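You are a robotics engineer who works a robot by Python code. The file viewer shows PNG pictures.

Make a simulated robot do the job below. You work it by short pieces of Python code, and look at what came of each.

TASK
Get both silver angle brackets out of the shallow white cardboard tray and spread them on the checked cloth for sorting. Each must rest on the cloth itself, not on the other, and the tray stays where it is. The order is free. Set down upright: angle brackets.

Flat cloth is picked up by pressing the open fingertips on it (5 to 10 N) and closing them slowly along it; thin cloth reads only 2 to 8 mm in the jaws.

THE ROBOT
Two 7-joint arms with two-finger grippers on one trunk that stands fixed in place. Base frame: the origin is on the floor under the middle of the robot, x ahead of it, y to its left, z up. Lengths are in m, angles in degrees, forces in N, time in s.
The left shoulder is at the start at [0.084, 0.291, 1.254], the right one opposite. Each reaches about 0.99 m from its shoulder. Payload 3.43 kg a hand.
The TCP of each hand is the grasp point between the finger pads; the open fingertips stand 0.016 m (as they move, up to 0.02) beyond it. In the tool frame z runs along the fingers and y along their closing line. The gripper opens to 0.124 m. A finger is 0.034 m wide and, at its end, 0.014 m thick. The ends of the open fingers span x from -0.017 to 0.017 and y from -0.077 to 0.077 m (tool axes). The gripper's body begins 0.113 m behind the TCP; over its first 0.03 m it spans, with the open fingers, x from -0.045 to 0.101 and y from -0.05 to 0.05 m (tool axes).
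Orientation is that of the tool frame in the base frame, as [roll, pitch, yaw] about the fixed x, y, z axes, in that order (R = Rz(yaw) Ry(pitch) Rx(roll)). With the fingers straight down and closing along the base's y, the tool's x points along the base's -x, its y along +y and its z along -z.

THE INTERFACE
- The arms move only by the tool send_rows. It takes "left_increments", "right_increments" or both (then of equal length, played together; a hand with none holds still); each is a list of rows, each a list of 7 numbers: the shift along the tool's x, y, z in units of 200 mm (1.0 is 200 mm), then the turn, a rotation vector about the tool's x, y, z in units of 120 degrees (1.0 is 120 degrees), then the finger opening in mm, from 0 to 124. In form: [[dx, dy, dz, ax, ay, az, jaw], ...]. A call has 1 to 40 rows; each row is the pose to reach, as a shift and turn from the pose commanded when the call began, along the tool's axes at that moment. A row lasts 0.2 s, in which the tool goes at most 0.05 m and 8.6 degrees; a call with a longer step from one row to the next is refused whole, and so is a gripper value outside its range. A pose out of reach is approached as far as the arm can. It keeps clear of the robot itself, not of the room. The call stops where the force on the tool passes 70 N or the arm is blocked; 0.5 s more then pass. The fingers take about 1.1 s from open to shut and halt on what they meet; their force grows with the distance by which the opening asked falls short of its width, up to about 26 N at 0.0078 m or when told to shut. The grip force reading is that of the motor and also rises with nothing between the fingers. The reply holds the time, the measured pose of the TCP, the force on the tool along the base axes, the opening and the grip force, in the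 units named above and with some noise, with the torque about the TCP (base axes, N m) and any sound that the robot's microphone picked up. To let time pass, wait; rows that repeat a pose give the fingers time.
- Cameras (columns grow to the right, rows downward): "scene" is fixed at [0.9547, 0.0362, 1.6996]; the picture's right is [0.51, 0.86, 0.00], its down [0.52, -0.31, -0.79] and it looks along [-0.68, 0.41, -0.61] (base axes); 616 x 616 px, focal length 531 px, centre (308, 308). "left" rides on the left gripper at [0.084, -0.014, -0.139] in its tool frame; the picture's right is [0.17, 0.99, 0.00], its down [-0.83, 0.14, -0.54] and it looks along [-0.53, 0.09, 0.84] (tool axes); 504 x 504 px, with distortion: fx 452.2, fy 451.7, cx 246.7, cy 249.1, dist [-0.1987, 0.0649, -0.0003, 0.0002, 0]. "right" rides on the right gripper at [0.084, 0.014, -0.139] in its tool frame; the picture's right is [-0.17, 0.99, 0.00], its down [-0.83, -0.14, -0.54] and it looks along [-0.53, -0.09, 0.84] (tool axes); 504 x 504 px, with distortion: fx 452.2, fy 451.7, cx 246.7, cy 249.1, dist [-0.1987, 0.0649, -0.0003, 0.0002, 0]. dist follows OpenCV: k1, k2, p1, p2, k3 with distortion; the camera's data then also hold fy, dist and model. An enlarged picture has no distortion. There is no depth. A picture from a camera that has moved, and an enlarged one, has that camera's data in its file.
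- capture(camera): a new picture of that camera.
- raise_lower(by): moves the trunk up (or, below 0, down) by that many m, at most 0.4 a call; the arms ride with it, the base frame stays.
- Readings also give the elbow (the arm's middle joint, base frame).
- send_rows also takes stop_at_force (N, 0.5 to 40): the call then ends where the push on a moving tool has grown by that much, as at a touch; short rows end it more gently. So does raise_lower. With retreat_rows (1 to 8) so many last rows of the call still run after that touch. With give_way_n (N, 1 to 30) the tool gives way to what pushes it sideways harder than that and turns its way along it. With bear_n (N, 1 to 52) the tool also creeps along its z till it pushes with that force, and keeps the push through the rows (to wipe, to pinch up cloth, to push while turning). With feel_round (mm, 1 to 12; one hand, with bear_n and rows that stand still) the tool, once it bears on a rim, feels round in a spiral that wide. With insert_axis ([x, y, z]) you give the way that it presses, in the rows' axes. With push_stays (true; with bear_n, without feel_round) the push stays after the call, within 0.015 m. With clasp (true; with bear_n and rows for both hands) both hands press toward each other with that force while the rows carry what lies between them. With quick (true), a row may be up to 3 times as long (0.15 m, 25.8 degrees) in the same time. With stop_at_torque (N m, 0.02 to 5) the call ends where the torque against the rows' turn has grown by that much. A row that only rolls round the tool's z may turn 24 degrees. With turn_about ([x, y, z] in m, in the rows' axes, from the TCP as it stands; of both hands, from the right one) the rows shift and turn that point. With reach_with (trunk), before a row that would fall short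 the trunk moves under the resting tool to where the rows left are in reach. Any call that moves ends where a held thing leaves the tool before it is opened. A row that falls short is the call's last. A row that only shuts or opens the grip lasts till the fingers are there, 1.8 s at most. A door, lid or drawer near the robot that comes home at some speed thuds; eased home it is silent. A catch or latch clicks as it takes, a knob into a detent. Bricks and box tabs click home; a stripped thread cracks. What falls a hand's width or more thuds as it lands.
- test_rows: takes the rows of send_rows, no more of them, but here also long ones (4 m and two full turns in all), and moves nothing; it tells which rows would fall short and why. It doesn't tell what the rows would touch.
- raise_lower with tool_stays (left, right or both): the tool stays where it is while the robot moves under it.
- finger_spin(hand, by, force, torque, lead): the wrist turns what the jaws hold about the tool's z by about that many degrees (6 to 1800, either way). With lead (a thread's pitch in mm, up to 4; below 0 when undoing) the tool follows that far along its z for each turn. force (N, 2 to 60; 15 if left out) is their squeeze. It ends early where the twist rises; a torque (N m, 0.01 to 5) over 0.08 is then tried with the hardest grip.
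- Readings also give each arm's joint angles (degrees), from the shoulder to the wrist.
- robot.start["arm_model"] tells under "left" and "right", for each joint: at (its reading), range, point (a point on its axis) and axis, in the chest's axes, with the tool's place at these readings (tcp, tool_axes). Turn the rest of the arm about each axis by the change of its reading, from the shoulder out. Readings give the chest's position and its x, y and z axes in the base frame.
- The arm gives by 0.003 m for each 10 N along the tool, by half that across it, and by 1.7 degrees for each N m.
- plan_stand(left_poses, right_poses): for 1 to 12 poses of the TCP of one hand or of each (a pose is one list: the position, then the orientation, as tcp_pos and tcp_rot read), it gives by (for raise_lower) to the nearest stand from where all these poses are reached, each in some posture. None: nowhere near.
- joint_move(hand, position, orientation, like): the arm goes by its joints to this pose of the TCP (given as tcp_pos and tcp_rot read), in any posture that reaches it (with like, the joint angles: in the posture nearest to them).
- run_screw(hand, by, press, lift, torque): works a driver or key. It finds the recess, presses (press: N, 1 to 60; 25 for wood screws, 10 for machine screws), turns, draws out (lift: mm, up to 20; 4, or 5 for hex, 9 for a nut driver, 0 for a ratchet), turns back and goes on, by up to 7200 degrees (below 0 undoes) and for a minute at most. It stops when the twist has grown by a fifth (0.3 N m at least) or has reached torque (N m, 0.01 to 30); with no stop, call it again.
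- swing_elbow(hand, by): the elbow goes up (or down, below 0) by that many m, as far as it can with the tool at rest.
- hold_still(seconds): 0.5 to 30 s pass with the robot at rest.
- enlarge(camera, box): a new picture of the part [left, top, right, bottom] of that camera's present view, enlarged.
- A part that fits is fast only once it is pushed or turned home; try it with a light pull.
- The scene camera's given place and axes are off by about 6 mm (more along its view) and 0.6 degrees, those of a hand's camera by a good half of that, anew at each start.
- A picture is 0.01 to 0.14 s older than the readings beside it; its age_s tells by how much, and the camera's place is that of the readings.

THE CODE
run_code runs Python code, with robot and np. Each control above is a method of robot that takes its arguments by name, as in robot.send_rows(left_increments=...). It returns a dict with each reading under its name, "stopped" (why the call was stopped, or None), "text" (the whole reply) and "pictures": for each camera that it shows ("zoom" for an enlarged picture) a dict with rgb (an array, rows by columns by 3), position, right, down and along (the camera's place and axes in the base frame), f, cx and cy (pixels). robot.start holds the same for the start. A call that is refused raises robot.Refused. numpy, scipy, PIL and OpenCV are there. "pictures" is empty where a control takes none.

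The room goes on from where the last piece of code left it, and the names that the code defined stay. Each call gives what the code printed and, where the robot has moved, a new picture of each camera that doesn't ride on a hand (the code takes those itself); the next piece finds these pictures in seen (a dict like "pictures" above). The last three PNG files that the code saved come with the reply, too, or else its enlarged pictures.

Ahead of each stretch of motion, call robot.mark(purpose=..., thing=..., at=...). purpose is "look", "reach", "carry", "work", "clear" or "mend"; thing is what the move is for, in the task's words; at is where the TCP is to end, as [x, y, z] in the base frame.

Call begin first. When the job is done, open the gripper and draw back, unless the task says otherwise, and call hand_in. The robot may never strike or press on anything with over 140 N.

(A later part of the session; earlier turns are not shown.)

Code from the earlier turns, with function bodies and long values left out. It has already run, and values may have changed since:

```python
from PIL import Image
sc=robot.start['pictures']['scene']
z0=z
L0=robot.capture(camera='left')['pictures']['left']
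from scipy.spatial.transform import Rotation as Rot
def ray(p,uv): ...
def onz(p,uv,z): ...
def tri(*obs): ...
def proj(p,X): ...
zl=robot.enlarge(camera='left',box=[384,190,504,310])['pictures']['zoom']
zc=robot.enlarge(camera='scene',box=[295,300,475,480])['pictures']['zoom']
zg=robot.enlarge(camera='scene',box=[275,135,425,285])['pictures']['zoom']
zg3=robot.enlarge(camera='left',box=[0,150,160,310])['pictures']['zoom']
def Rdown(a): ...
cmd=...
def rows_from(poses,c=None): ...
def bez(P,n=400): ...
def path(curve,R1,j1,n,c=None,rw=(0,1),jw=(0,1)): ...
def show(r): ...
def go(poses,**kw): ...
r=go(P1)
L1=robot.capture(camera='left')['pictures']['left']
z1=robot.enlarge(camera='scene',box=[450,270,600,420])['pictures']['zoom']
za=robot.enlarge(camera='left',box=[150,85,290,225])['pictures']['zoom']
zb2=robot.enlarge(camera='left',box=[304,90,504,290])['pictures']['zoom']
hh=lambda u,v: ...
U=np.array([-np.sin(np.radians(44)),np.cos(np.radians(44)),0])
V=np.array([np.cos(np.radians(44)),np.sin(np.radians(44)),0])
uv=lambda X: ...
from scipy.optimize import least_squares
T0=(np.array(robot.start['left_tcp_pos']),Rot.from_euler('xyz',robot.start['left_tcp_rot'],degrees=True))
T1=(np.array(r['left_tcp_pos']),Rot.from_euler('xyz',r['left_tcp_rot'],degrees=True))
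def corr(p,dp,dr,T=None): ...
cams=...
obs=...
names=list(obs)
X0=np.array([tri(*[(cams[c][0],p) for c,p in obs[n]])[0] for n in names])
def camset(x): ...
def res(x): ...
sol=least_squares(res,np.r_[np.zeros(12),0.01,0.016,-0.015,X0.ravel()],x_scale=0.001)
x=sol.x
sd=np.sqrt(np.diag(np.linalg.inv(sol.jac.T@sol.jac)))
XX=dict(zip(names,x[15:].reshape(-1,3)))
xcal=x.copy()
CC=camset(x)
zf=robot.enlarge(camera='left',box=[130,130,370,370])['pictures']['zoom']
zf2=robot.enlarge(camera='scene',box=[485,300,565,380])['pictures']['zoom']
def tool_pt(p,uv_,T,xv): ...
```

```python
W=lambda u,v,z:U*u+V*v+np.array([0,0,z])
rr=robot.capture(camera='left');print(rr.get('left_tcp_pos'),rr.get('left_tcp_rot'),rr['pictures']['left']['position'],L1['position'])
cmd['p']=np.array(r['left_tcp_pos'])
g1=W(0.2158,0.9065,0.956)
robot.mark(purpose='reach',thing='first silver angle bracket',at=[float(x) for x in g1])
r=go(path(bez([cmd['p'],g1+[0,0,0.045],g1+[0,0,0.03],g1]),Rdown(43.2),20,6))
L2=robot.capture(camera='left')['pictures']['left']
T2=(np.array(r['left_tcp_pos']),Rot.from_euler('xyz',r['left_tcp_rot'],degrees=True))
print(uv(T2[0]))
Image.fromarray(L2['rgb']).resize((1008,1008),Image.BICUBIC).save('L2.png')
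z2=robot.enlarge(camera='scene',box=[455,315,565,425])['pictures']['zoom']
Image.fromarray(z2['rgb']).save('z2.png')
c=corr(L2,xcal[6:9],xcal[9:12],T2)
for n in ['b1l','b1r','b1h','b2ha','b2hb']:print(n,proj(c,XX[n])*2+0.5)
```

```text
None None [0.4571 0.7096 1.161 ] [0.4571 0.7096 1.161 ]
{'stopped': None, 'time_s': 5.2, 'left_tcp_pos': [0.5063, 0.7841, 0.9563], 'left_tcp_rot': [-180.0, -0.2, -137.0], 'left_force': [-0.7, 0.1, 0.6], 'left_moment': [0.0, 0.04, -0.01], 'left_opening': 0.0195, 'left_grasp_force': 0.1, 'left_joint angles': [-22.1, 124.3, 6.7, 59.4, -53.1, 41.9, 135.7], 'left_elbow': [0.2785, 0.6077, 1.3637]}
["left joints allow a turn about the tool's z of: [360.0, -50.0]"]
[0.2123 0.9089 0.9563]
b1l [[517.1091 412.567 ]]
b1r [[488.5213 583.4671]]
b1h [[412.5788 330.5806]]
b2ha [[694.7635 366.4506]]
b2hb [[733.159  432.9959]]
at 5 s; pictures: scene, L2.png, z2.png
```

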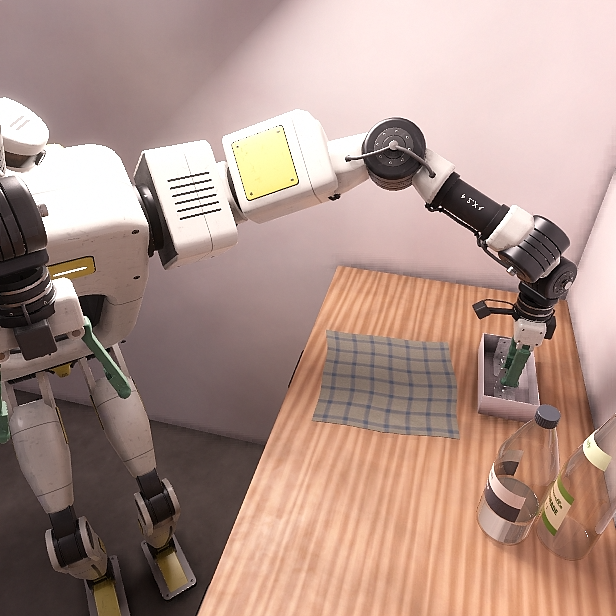

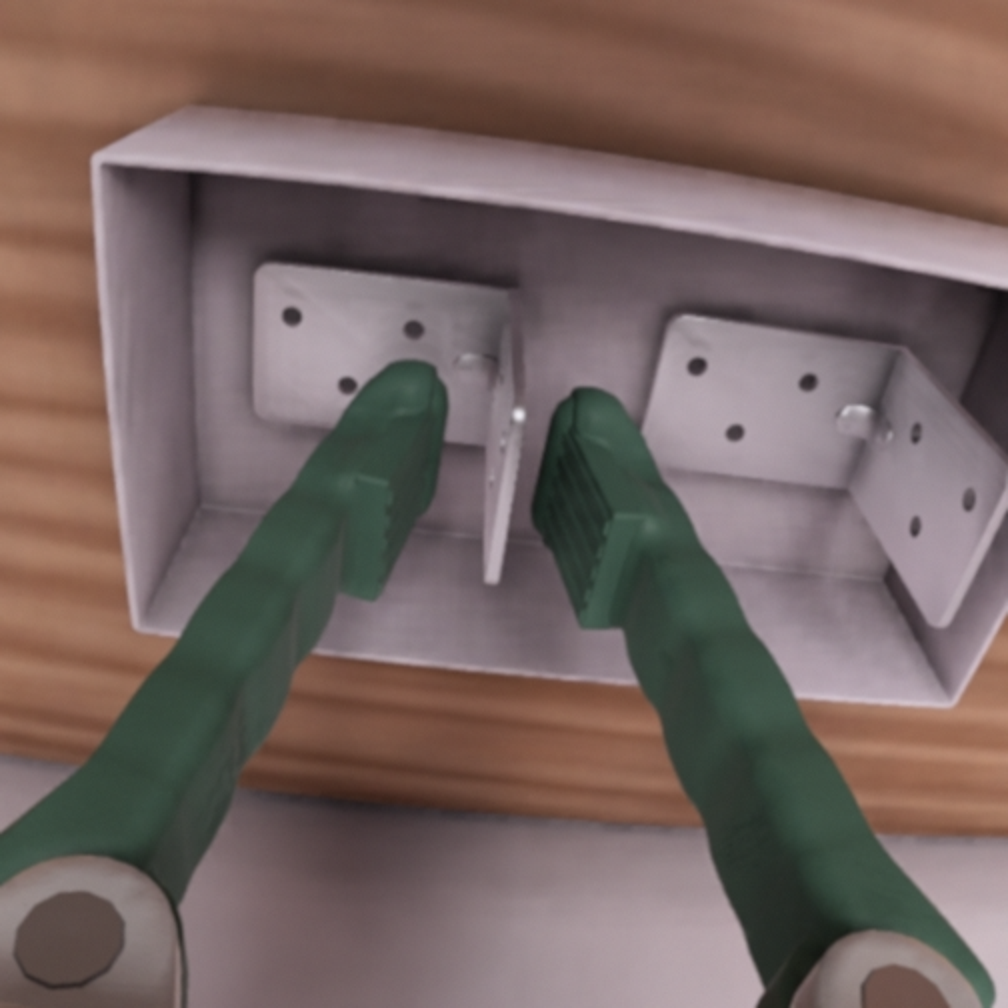

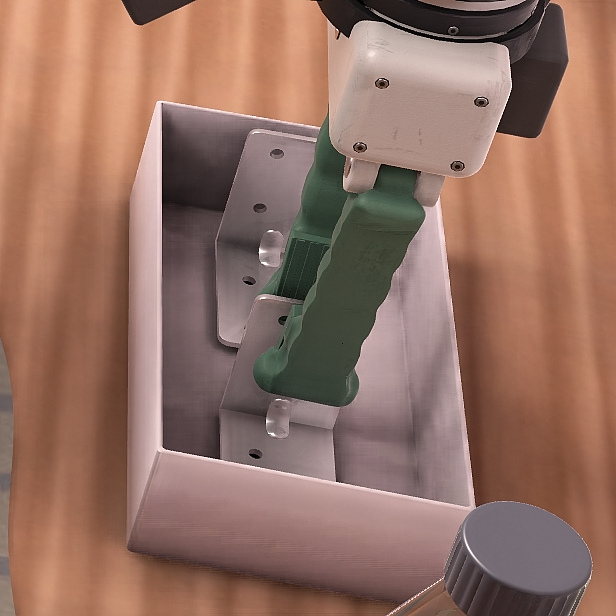

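```python
cmd['p']=np.array(r['left_tcp_pos'])
g1=W(0.2157,0.9072,0.956)
robot.mark(purpose='reach',thing='first silver angle bracket',at=[float(x) for x in g1])
r=go([(g1,cmd['R'],14),(g1,cmd['R'],0)])
L3=robot.capture(camera='left')['pictures']['left']
T3=(np.array(r['left_tcp_pos']),Rot.from_euler('xyz',r['left_tcp_rot'],degrees=True))
print(uv(T3[0]))
Image.fromarray(L3['rgb']).resize((1008,1008),Image.BICUBIC).save('L3.png')
cl=[uv(onz(CC['zc'],p,0.899)) for p in [(107,101),(524,144),(565,475),(58,413)]];print(cl)
```

```text
{'stopped': None, 'time_s': 5.9, 'left_tcp_pos': [0.5006, 0.7861, 0.9566], 'left_tcp_rot': [-180.0, -0.2, -137.0], 'left_force': [-0.4, 0.0, 0.4], 'left_moment': [0.04, 0.02, 0.03], 'left_opening': 0.0024, 'left_grasp_force': 21.5, 'left_joint angles': [-21.2, 123.8, 6.4, 60.0, -53.4, 41.4, 135.3], 'left_elbow': [0.2745, 0.6085, 1.3657]}
["left joints allow a turn about the tool's z of: [360.0, -50.0]"]
[0.2177 0.9062 0.9566]
[array([0.3045, 0.506 , 0.899 ]), array([0.3396, 0.7851, 0.899 ]), array([0.0643, 0.8257, 0.899 ]), array([0.029 , 0.5468, 0.899 ])]
at 6 s; pictures: scene, L3.png
```

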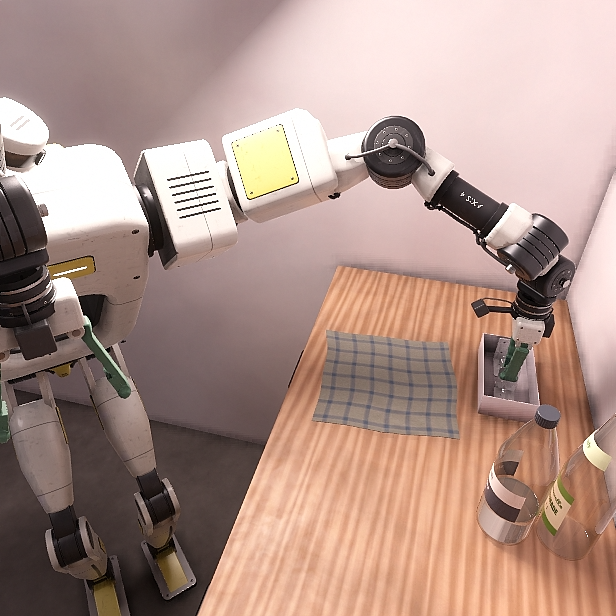

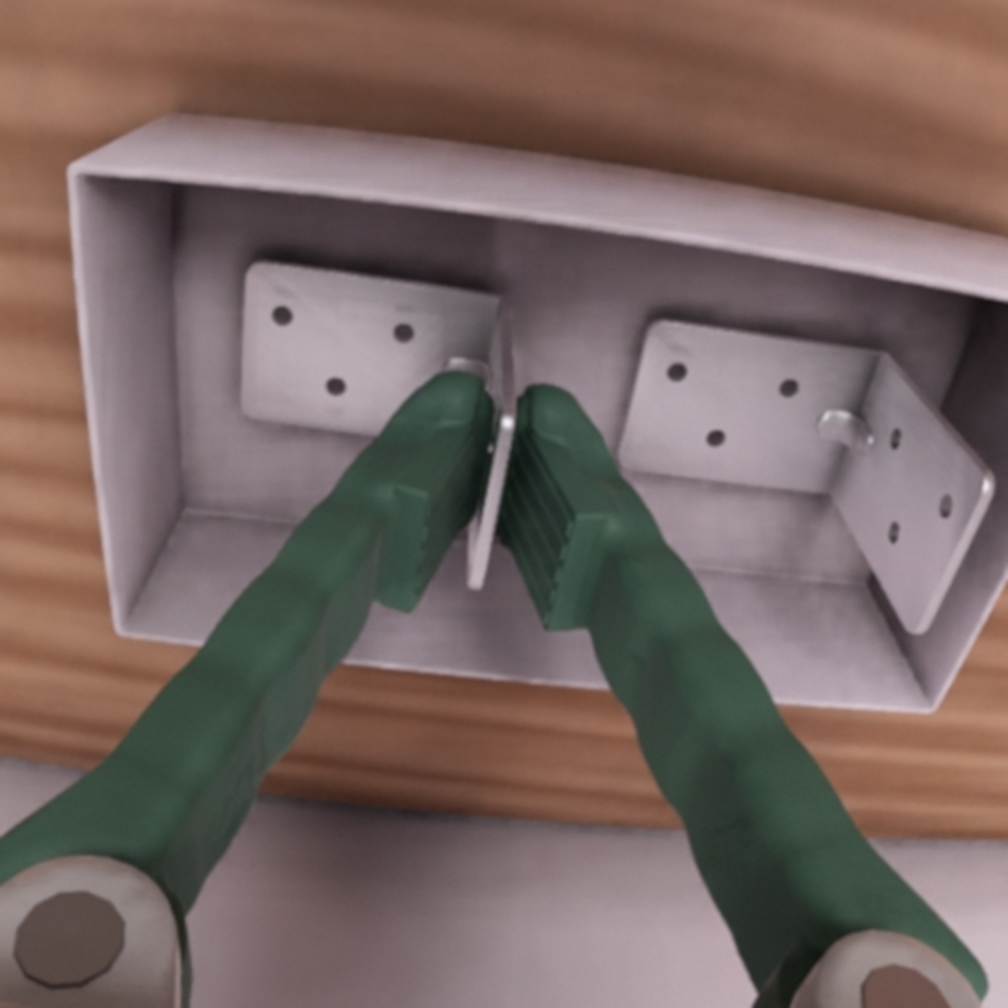

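```python
a1=W(0.150,0.680,0.978)
p0=cmd['p']
cv_=bez([p0,p0+[0,0,0.10],p0+[0,0,0.14],a1+[0,0,0.11],a1])
q=np.array([uv(p) for p in cv_]);m=(q[:,1]<0.885)&(q[:,1]>0.825)
print(q[m,2].min(),q[:,2].max(),np.linalg.norm(np.diff(cv_,axis=0),axis=1).sum())
assert q[m,2].min()>1.03
robot.mark(purpose='carry',thing='first silver angle bracket',at=[float(x) for x in W(0.150,0.680,0.956)])
r=go(path(cv_,cmd['R'],0,16))
L4=robot.capture(camera='left')['pictures']['left']
T4=(np.array(r['left_tcp_pos']),Rot.from_euler('xyz',r['left_tcp_rot'],degrees=True))
print(uv(T4[0]))
Image.fromarray(L4['rgb']).resize((1008,1008),Image.BICUBIC).save('L4.png')
z4=robot.enlarge(camera='scene',box=[340,320,460,440])['pictures']['zoom']
Image.fromarray(z4['rgb']).save('z4.png')
```

```text
1.0477163446430546 1.0690546651855208 0.35911521492069476
{'stopped': None, 'time_s': 9.6, 'left_tcp_pos': [0.3843, 0.5786, 0.9798], 'left_tcp_rot': [-180.0, -0.1, -136.8], 'left_force': [0.3, 0.6, -0.6], 'left_moment': [-0.03, -0.01, 0.01], 'left_opening': 0.0024, 'left_grasp_force': 21.7, 'left_joint angles': [25.4, 113.0, -8.1, 119.2, -67.3, 13.8, 164.5], 'left_elbow': [0.1296, 0.6466, 1.3966]}
["left joints allow a turn about the tool's z of: [340.0, -10.0]"]
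[0.1493 0.6784 0.9798]
at 10 s; pictures: scene, L4.png, z4.png
```

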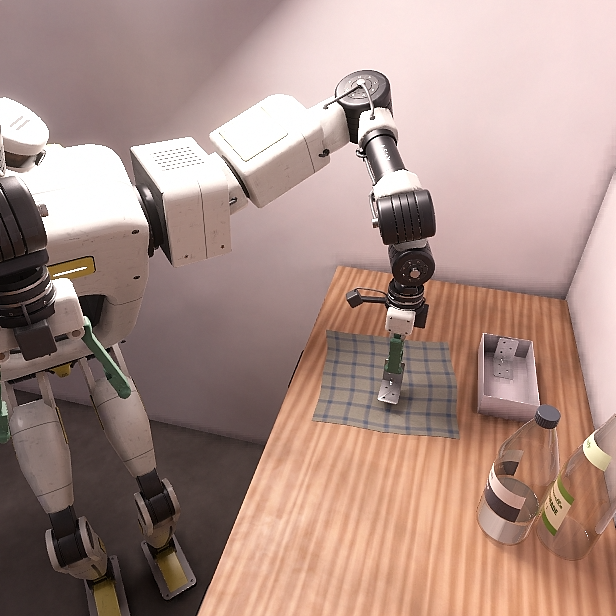

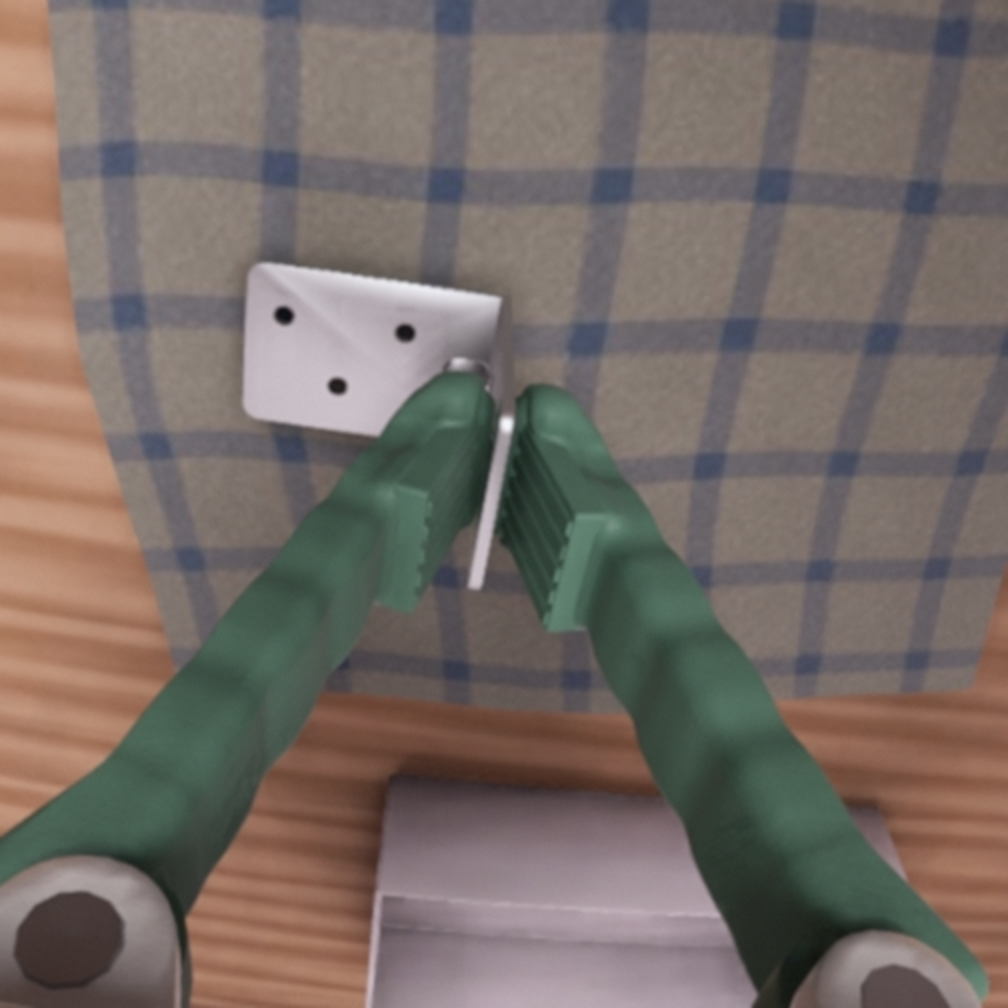

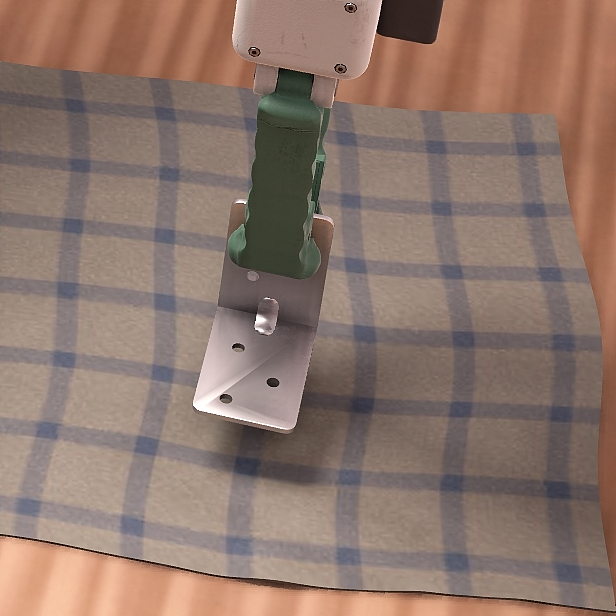

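```python
p0=cmd['p'].copy()
robot.mark(purpose='carry',thing='first silver angle bracket',at=[float(x) for x in W(0.150,0.680,0.956)])
r=go([(np.array([p0[0],p0[1],z]),cmd['R'],0) for z in [0.973,0.968,0.963,0.960,0.9575,0.9555,0.9535,0.952]],stop_at_force=3)
L5=robot.capture(camera='left')['pictures']['left']
Image.fromarray(L5['rgb']).resize((1008,1008),Image.BICUBIC).save('L5.png')
z5=robot.enlarge(camera='scene',box=[340,320,460,440])['pictures']['zoom']
Image.fromarray(z5['rgb']).save('z5.png')
```

```text
{'stopped': "stopped in row 8 (left hand): the force on the tool changed by as much as was asked; the commanded pose now lies on the row's line, as far along as the tool got", 'time_s': 12.2, 'left_tcp_pos': [0.3832, 0.5798, 0.9534], 'left_tcp_rot': [179.9, 0.0, -136.9], 'left_force': [-0.6, 0.6, 2.3], 'left_moment': [-0.01, 0.04, 0.02], 'left_opening': 0.0024, 'left_grasp_force': 22.1, 'left_joint angles': [22.5, 111.0, -8.0, 118.9, -65.9, 10.6, 164.3], 'left_elbow': [0.1353, 0.6524, 1.3848]}
["left joints allow a turn about the tool's z of: [340.0, -10.0]", "stopped in row 8 (left hand): the force on the tool changed by as much as was asked; the commanded pose now lies on the row's line, as far along as the tool got"]
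at 12 s; pictures: scene, L5.png, z5.png
```

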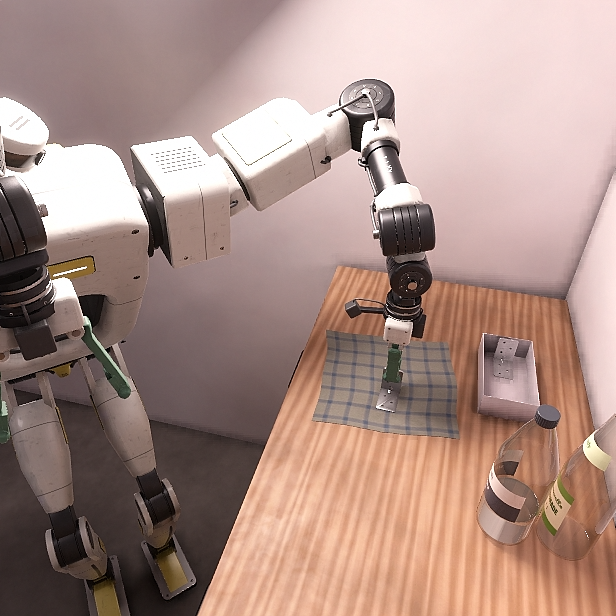

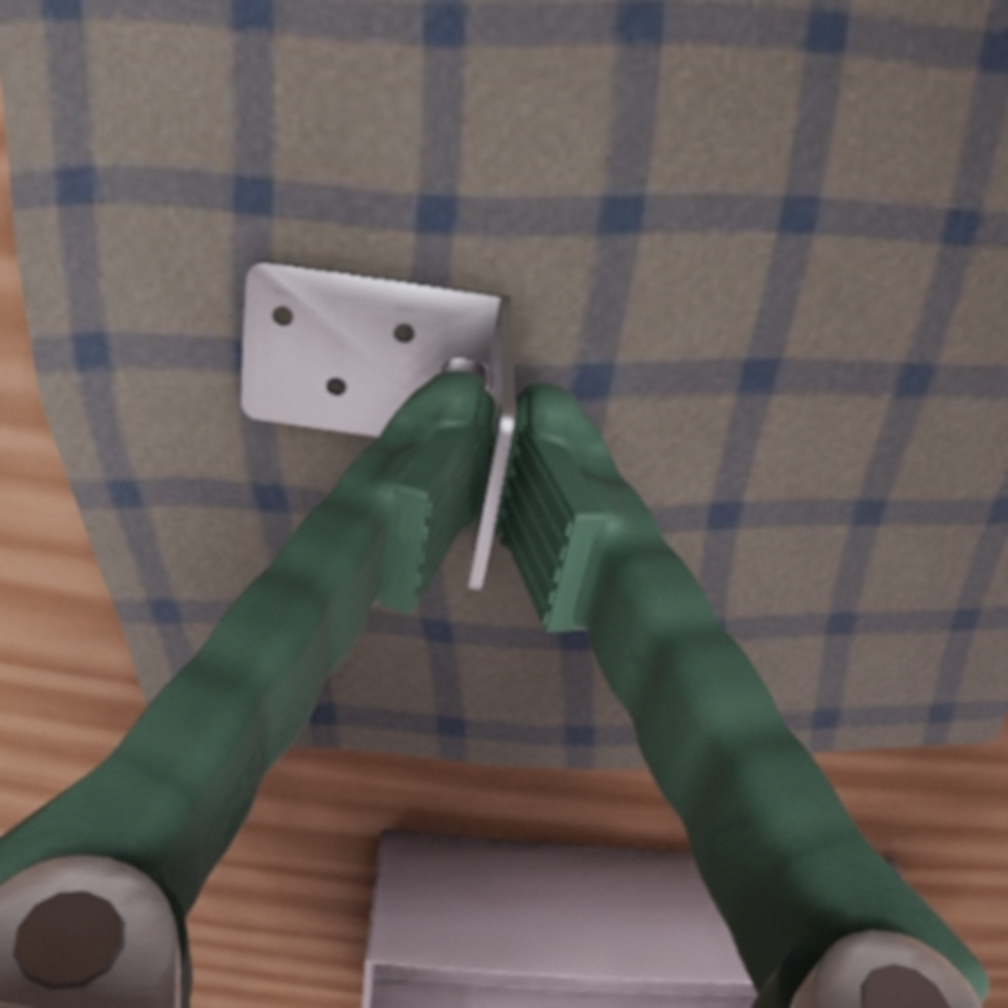

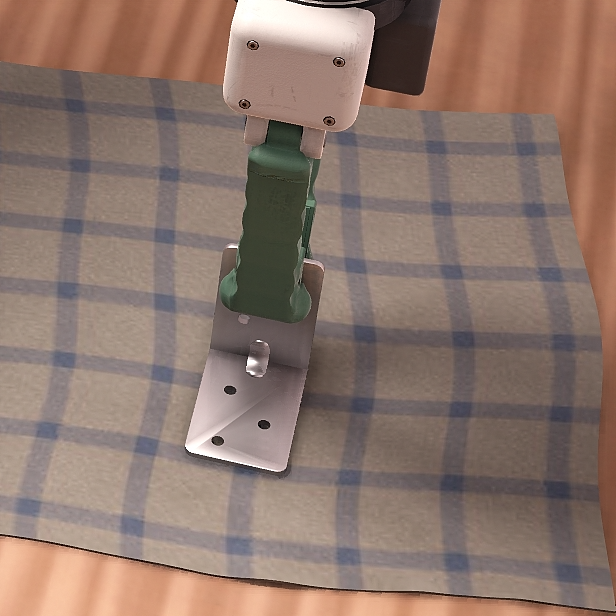

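```python
cmd['R']=Rdown(43.2)
p0=cmd['p'].copy();p1=p0+np.array([0,0,0.04])
robot.mark(purpose='clear',thing='first silver angle bracket',at=[float(x) for x in p1])
c=dict(cmd);c['j']=22
r=go([(p0,cmd['R'],22)]+path(bez([p0,p1]),cmd['R'],22,3,c=c))
assert not r['stopped']
h2=W(0.3085,0.9047,0.991)
robot.mark(purpose='reach',thing='second silver angle bracket',at=[float(x) for x in h2])
r=go(path(bez([p1,p1*0.8+h2*0.2+[0,0,0.035],h2+[0,0,0.05],h2]),Rdown(43.0),12,10))
L6=robot.capture(camera='left')['pictures']['left']
T6=(np.array(r['left_tcp_pos']),Rot.from_euler('xyz',r['left_tcp_rot'],degrees=True))
print(uv(T6[0]))
Image.fromarray(L6['rgb']).resize((1008,1008),Image.BICUBIC).save('L6.png')
z6=robot.enlarge(camera='left',box=[180,100,360,280])['pictures']['zoom']
Image.fromarray(z6['rgb']).resize((1008,1008),Image.BICUBIC).save('z6.png')
c=corr(z6,xcal[6:9],xcal[9:12],T6)
for n in ['b2l','b2r','b2h','f2l','rFL','rFR']:print(n,proj(c,XX[n])*2+0.5)
```

```text
{'stopped': None, 'time_s': 13.6, 'left_tcp_pos': [0.3829, 0.5777, 0.9926], 'left_tcp_rot': [179.9, 0.1, -136.9], 'left_force': [-0.7, 0.1, 0.8], 'left_moment': [0.03, -0.01, -0.01], 'left_opening': 0.022, 'left_grasp_force': 0.0, 'left_joint angles': [27.3, 113.9, -7.9, 119.5, -68.5, 15.3, 164.6], 'left_elbow': [0.1242, 0.6447, 1.4015]}
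["left joints allow a turn about the tool's z of: [340.0, -10.0]"]
{'stopped': None, 'time_s': 16.1, 'left_tcp_pos': [0.4363, 0.8515, 0.9912], 'left_tcp_rot': [-179.8, 0.1, -137.2], 'left_force': [-0.3, 0.6, 0.8], 'left_moment': [-0.01, -0.03, 0.0], 'left_opening': 0.0109, 'left_grasp_force': 0.1, 'left_joint angles': [-13.8, 120.7, -4.7, 53.8, -55.2, 47.5, 124.1], 'left_elbow': [0.2406, 0.6237, 1.3694]}
["left joints allow a turn about the tool's z of: [360.0, -70.0]"]
[0.3094 0.9053 0.9912]
b2l [[399.1405 390.3077]]
b2r [[338.5608 812.9439]]
b2h [[160.4495 239.1348]]
f2l [[387.6843 142.1264]]
rFL [[778.1876 -52.9837]]
rFR [[ 544.1406 1066.3789]]
at 16 s; pictures: scene, L6.png, z6.png
```

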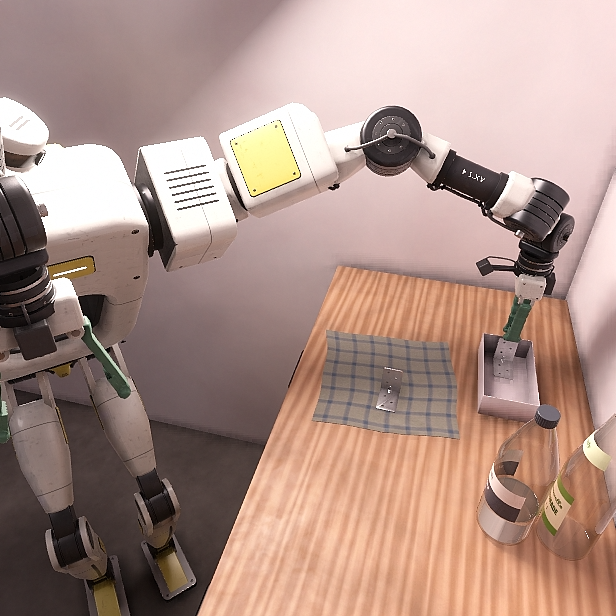

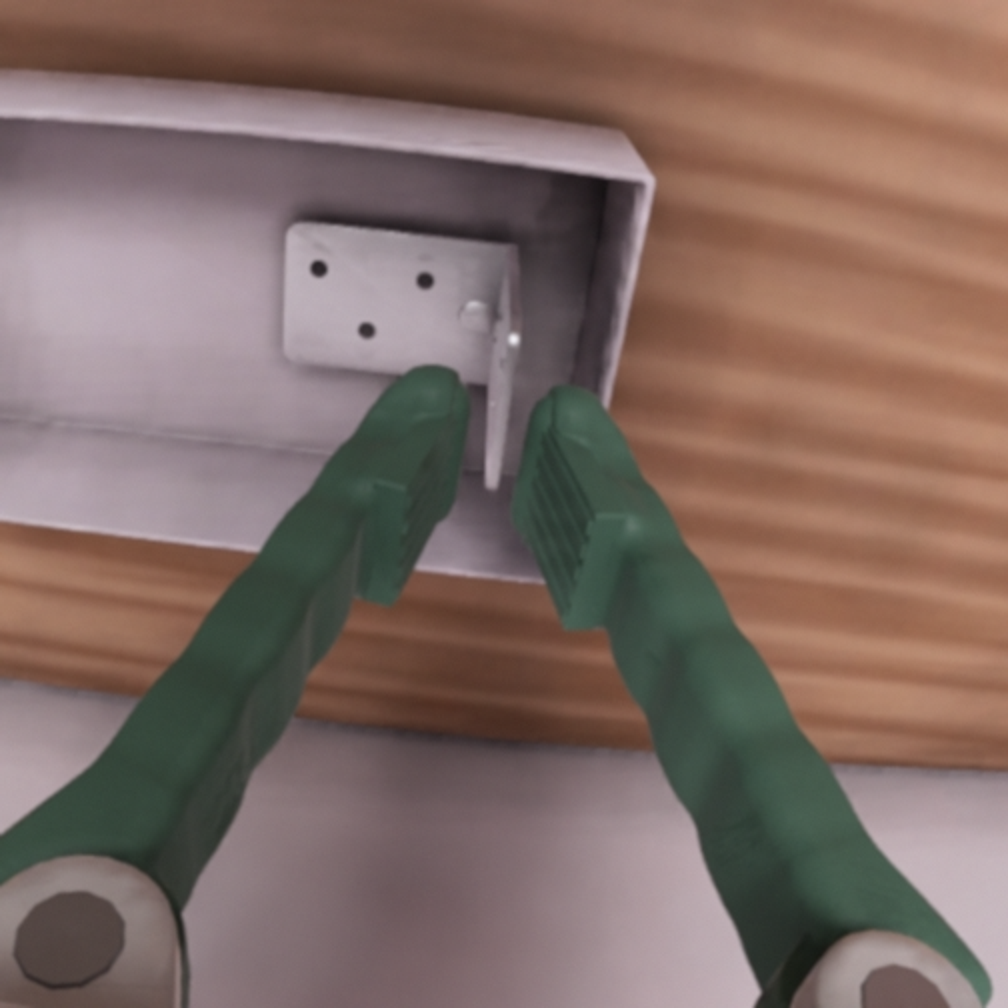

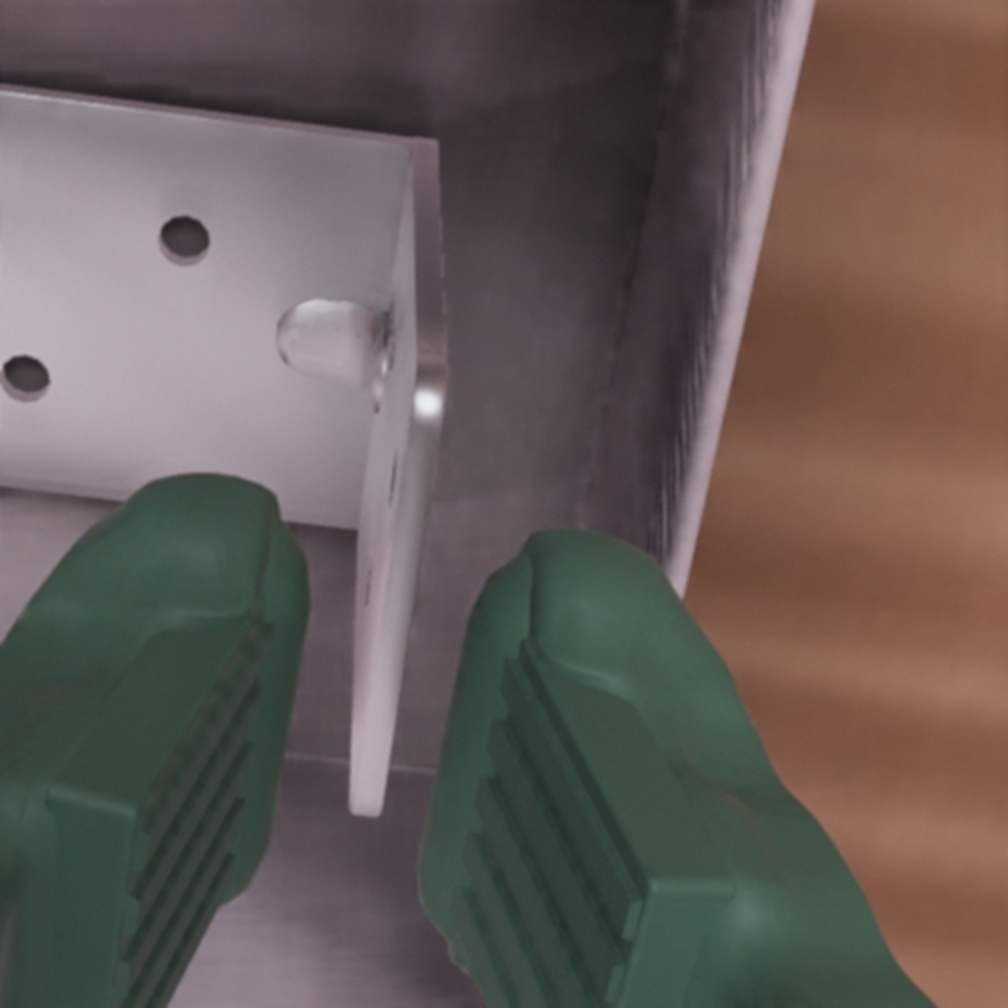

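```python
c=corr(z6,xcal[6:9],xcal[9:12],T6)
for nm,p,z in [('top l',(429,395),0.9594),('top r',(366,812),0.9594),('rim in',(782,5),0.9485),('rim in',(667,560),0.9485)]:
    print(nm,uv(onz(c,hh(*p),z))-uv(T6[0]))
for p,xv in [((660,570),0.014),((725,665),0.014),((730,680),0.010),((782,790),0.011),((532,600),0.016),((268,560),0.016)]:
    print(p,tool_pt(z6,hh(*p),T6,xv))
```

```text
top l [ 0.0022 -0.0191 -0.0318]
top r [ 0.0029  0.0174 -0.0318]
rim in [ 0.0234 -0.0479 -0.0427]
rim in [ 0.0245 -0.0035 -0.0427]
(660, 570) [0.014  0.0194 0.0192]
(725, 665) [0.014  0.0225 0.006 ]
(730, 680) [0.01   0.0246 0.0117]
(782, 790) [ 0.011   0.0257 -0.0043]
(532, 600) [0.016  0.009  0.0072]
(268, 560) [ 0.016  -0.0086  0.0071]
at 16 s; pictures: none, as the robot has not moved
```

```python
p0=cmd['p'].copy();g2=p0+U*0.0007+np.array([0,0,0.9595-T6[0][2]])
robot.mark(purpose='reach',thing='second silver angle bracket',at=[float(x) for x in g2])
r=go([(p0+(g2-p0)*k/7,cmd['R'],12) for k in range(1,8)],stop_at_force=3)
L7=robot.capture(camera='left')['pictures']['left']
T7=(np.array(r['left_tcp_pos']),Rot.from_euler('xyz',r['left_tcp_rot'],degrees=True))
print(uv(T7[0]))
Image.fromarray(L7['rgb']).resize((1008,1008),Image.BICUBIC).save('L7.png')
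z7=robot.enlarge(camera='scene',box=[450,315,570,435])['pictures']['zoom']
Image.fromarray(z7['rgb']).save('z7.png')
```

```text
{'stopped': None, 'time_s': 17.9, 'left_tcp_pos': [0.4359, 0.852, 0.9598], 'left_tcp_rot': [-179.8, 0.1, -137.2], 'left_force': [-0.7, -0.2, -0.9], 'left_moment': [-0.01, -0.02, -0.01], 'left_opening': 0.0109, 'left_grasp_force': 0.1, 'left_joint angles': [-17.0, 118.8, -2.2, 54.6, -52.8, 44.9, 125.8], 'left_elbow': [0.2417, 0.6255, 1.3541]}
["left joints allow a turn about the tool's z of: [360.0, -70.0]"]
[0.3101 0.9054 0.9598]
at 18 s; pictures: scene, L7.png, z7.png
```

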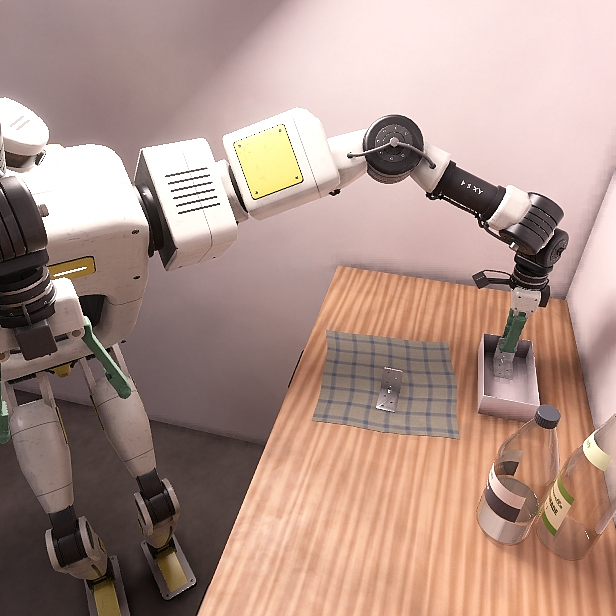

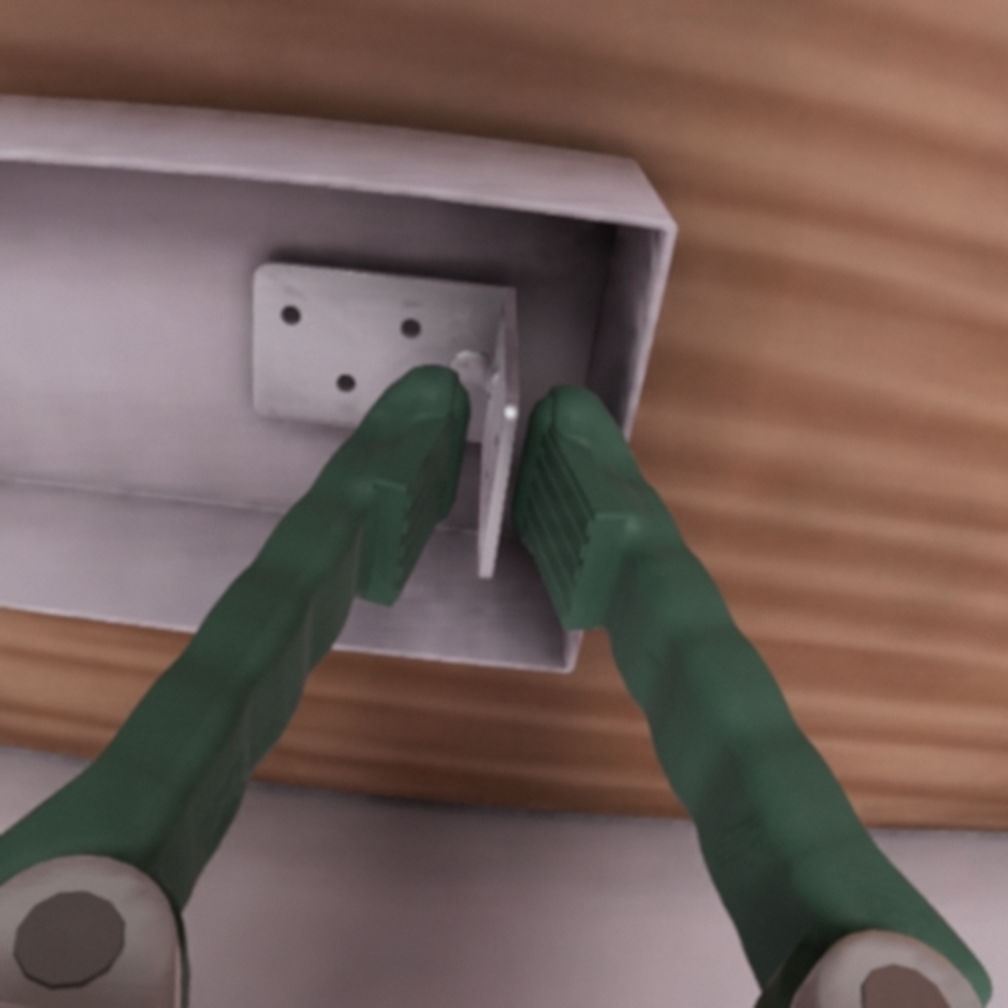

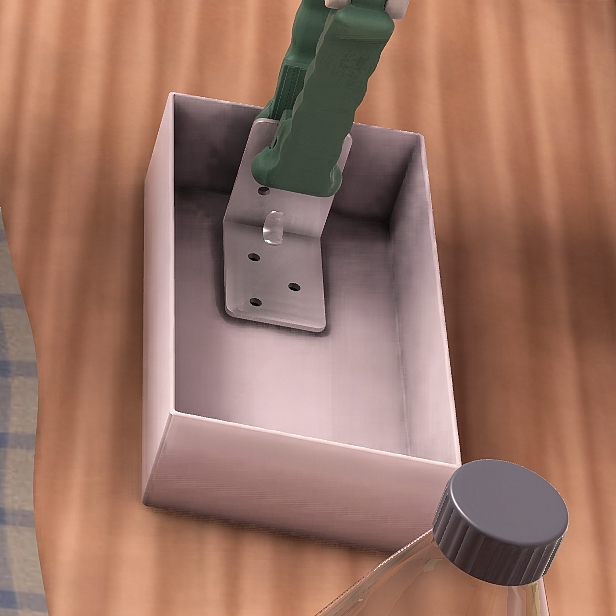

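```python
robot.mark(purpose='reach',thing='second silver angle bracket',at=[float(x) for x in cmd['p']])
r=go([(cmd['p'],cmd['R'],0)])
assert 0.001<r['left_opening']<0.005 and r['left_grasp_force']>12
a2=W(0.268,0.664,0.978)
p0=cmd['p']
cv_=bez([p0,p0+[0,0,0.10],p0+[0,0,0.135],a2+[0,0,0.11],a2])
q=np.array([uv(p) for p in cv_]);m=(q[:,1]<0.885)&(q[:,1]>0.825)
assert q[m,2].min()>1.03
P=path(cv_,cmd['R'],0,16)
t=robot.test_rows(left_increments=rows_from(P))['text'];print(t);assert 'every row' in t
robot.mark(purpose='carry',thing='second silver angle bracket',at=[float(x) for x in W(0.268,0.664,0.956)])
r=go(P)
L8=robot.capture(camera='left')['pictures']['left']
Image.fromarray(L8['rgb']).resize((1008,1008),Image.BICUBIC).save('L8.png')
z8=robot.enlarge(camera='scene',box=[310,300,470,460])['pictures']['zoom']
Image.fromarray(z8['rgb']).save('z8.png')
```

```text
{'stopped': None, 'time_s': 18.7, 'left_tcp_pos': [0.4359, 0.8519, 0.9597], 'left_tcp_rot': [-179.8, 0.1, -137.2], 'left_force': [-0.3, 0.7, -0.6], 'left_moment': [-0.02, -0.01, -0.04], 'left_opening': 0.0026, 'left_grasp_force': 22.1, 'left_joint angles': [-17.0, 118.8, -2.1, 54.6, -52.8, 44.9, 125.8], 'left_elbow': [0.2417, 0.6255, 1.3541]}
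["left joints allow a turn about the tool's z of: [360.0, -70.0]"]
every row is in reach
{'stopped': 'stopped in row 7 (left hand): the held thing left the tool; the commanded pose is now the measured one', 'time_s': 20.7, 'left_tcp_pos': [0.398, 0.8023, 1.064], 'left_tcp_rot': [-179.9, 0.2, -137.0], 'left_force': [-0.9, 0.9, -0.1], 'left_moment': [-0.01, 0.01, -0.01], 'left_opening': 0.0, 'left_grasp_force': 24.0, 'left_joint angles': [14.4, 121.5, -14.2, 72.4, -67.8, 38.4, 123.7], 'left_elbow': [0.1649, 0.6247, 1.4337]}
["left joints allow a turn about the tool's z of: [350.0, -50.0]", 'stopped in row 7 (left hand): the held thing left the tool; the commanded pose is now the measured one']
at 21 s; pictures: scene, L8.png, z8.png
```

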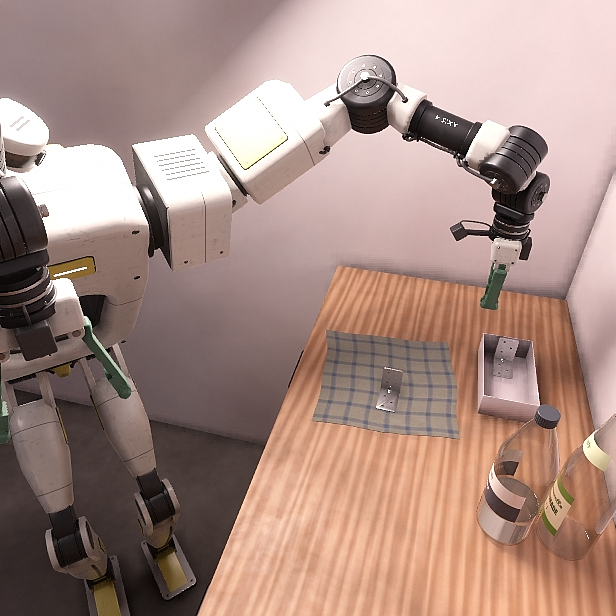

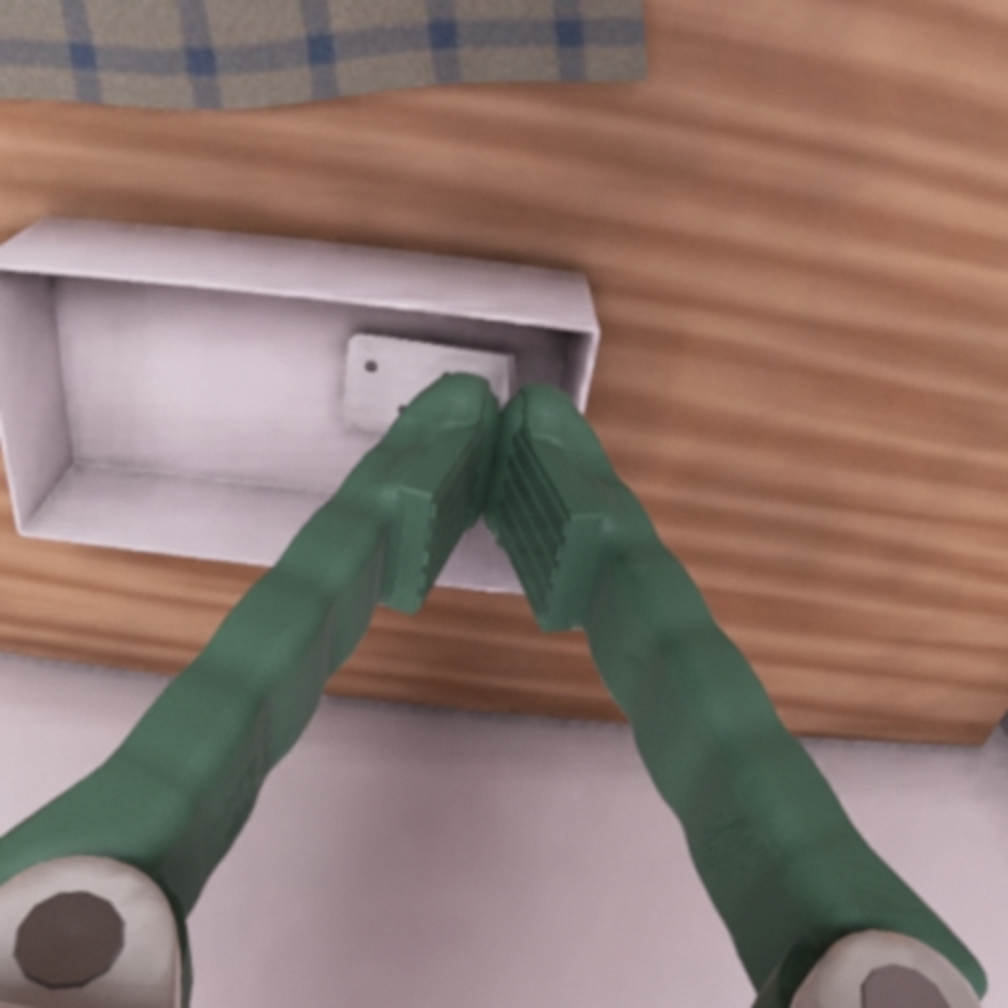

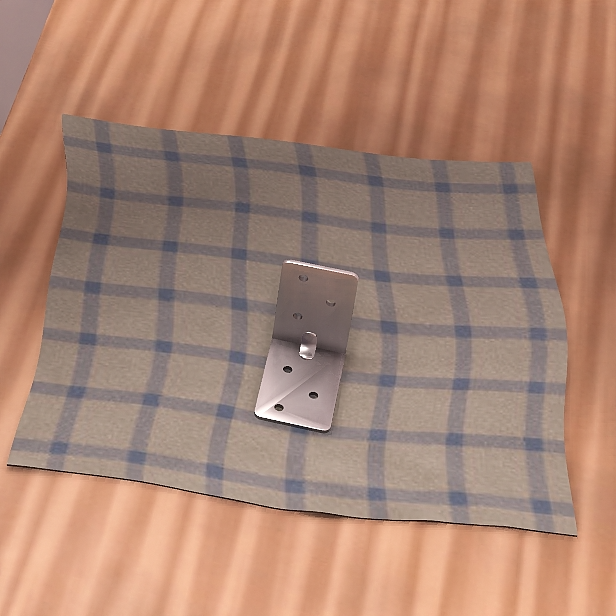

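```python
print(r['text'])
T8=(np.array(r['left_tcp_pos']),Rot.from_euler('xyz',r['left_tcp_rot'],degrees=True))
z9=robot.enlarge(camera='scene',box=[450,315,570,435])['pictures']['zoom']
Image.fromarray(z9['rgb']).save('z9.png')
z10=robot.enlarge(camera='left',box=[160,120,320,280])['pictures']['zoom']
Image.fromarray(z10['rgb']).resize((1008,1008),Image.BICUBIC).save('z10.png')
Image.fromarray(np.hstack([L3['rgb'][150:330,170:330],L4['rgb'][150:330,170:330],L7['rgb'][150:330,170:330]])).resize((1440,540),Image.BICUBIC).save('cmp.png')
```

```text
time_s: 20.7
left_tcp_pos: [0.398, 0.8023, 1.064]
left_tcp_rot: [-179.9, 0.2, -137.0]
left_force: [-0.9, 0.9, -0.1]
left_moment: [-0.01, 0.01, -0.01]
left_opening: 0.0
left_grasp_force: 24.0
left_joint angles: [14.4, 121.5, -14.2, 72.4, -67.8, 38.4, 123.7]
left_elbow: [0.1649, 0.6247, 1.4337]
right_tcp_pos: [0.4343, 0.005, 1.2198]
right_tcp_rot: [-179.9, 0.0, 179.9]
right_force: [0.3, 0.2, -0.5]
right_moment: [0.0, 0.01, -0.01]
right_opening: 0.1242
right_grasp_force: 0.0
right_joint angles: [169.2, 2.8, -98.3, 98.4, -75.7, 47.4, -171.9]
right_elbow: [0.3415, -0.2797, 1.5413]
left joints allow a turn about the tool's z of: [350.0, -50.0]
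trunk travel left (down, up): [-0.41, 0.18]
chest position: [0.0676, 0.0006, 1.2633]
chest axes: [[0.8636, -0.0001, -0.5042], [-0.0001, 1.0, -0.0004], [0.5042, 0.0004, 0.8636]]
stopped in row 7 (left hand): the held thing left the tool; the commanded pose is now the measured one
at 21 s; pictures: z9.png, z10.png, cmp.png
```

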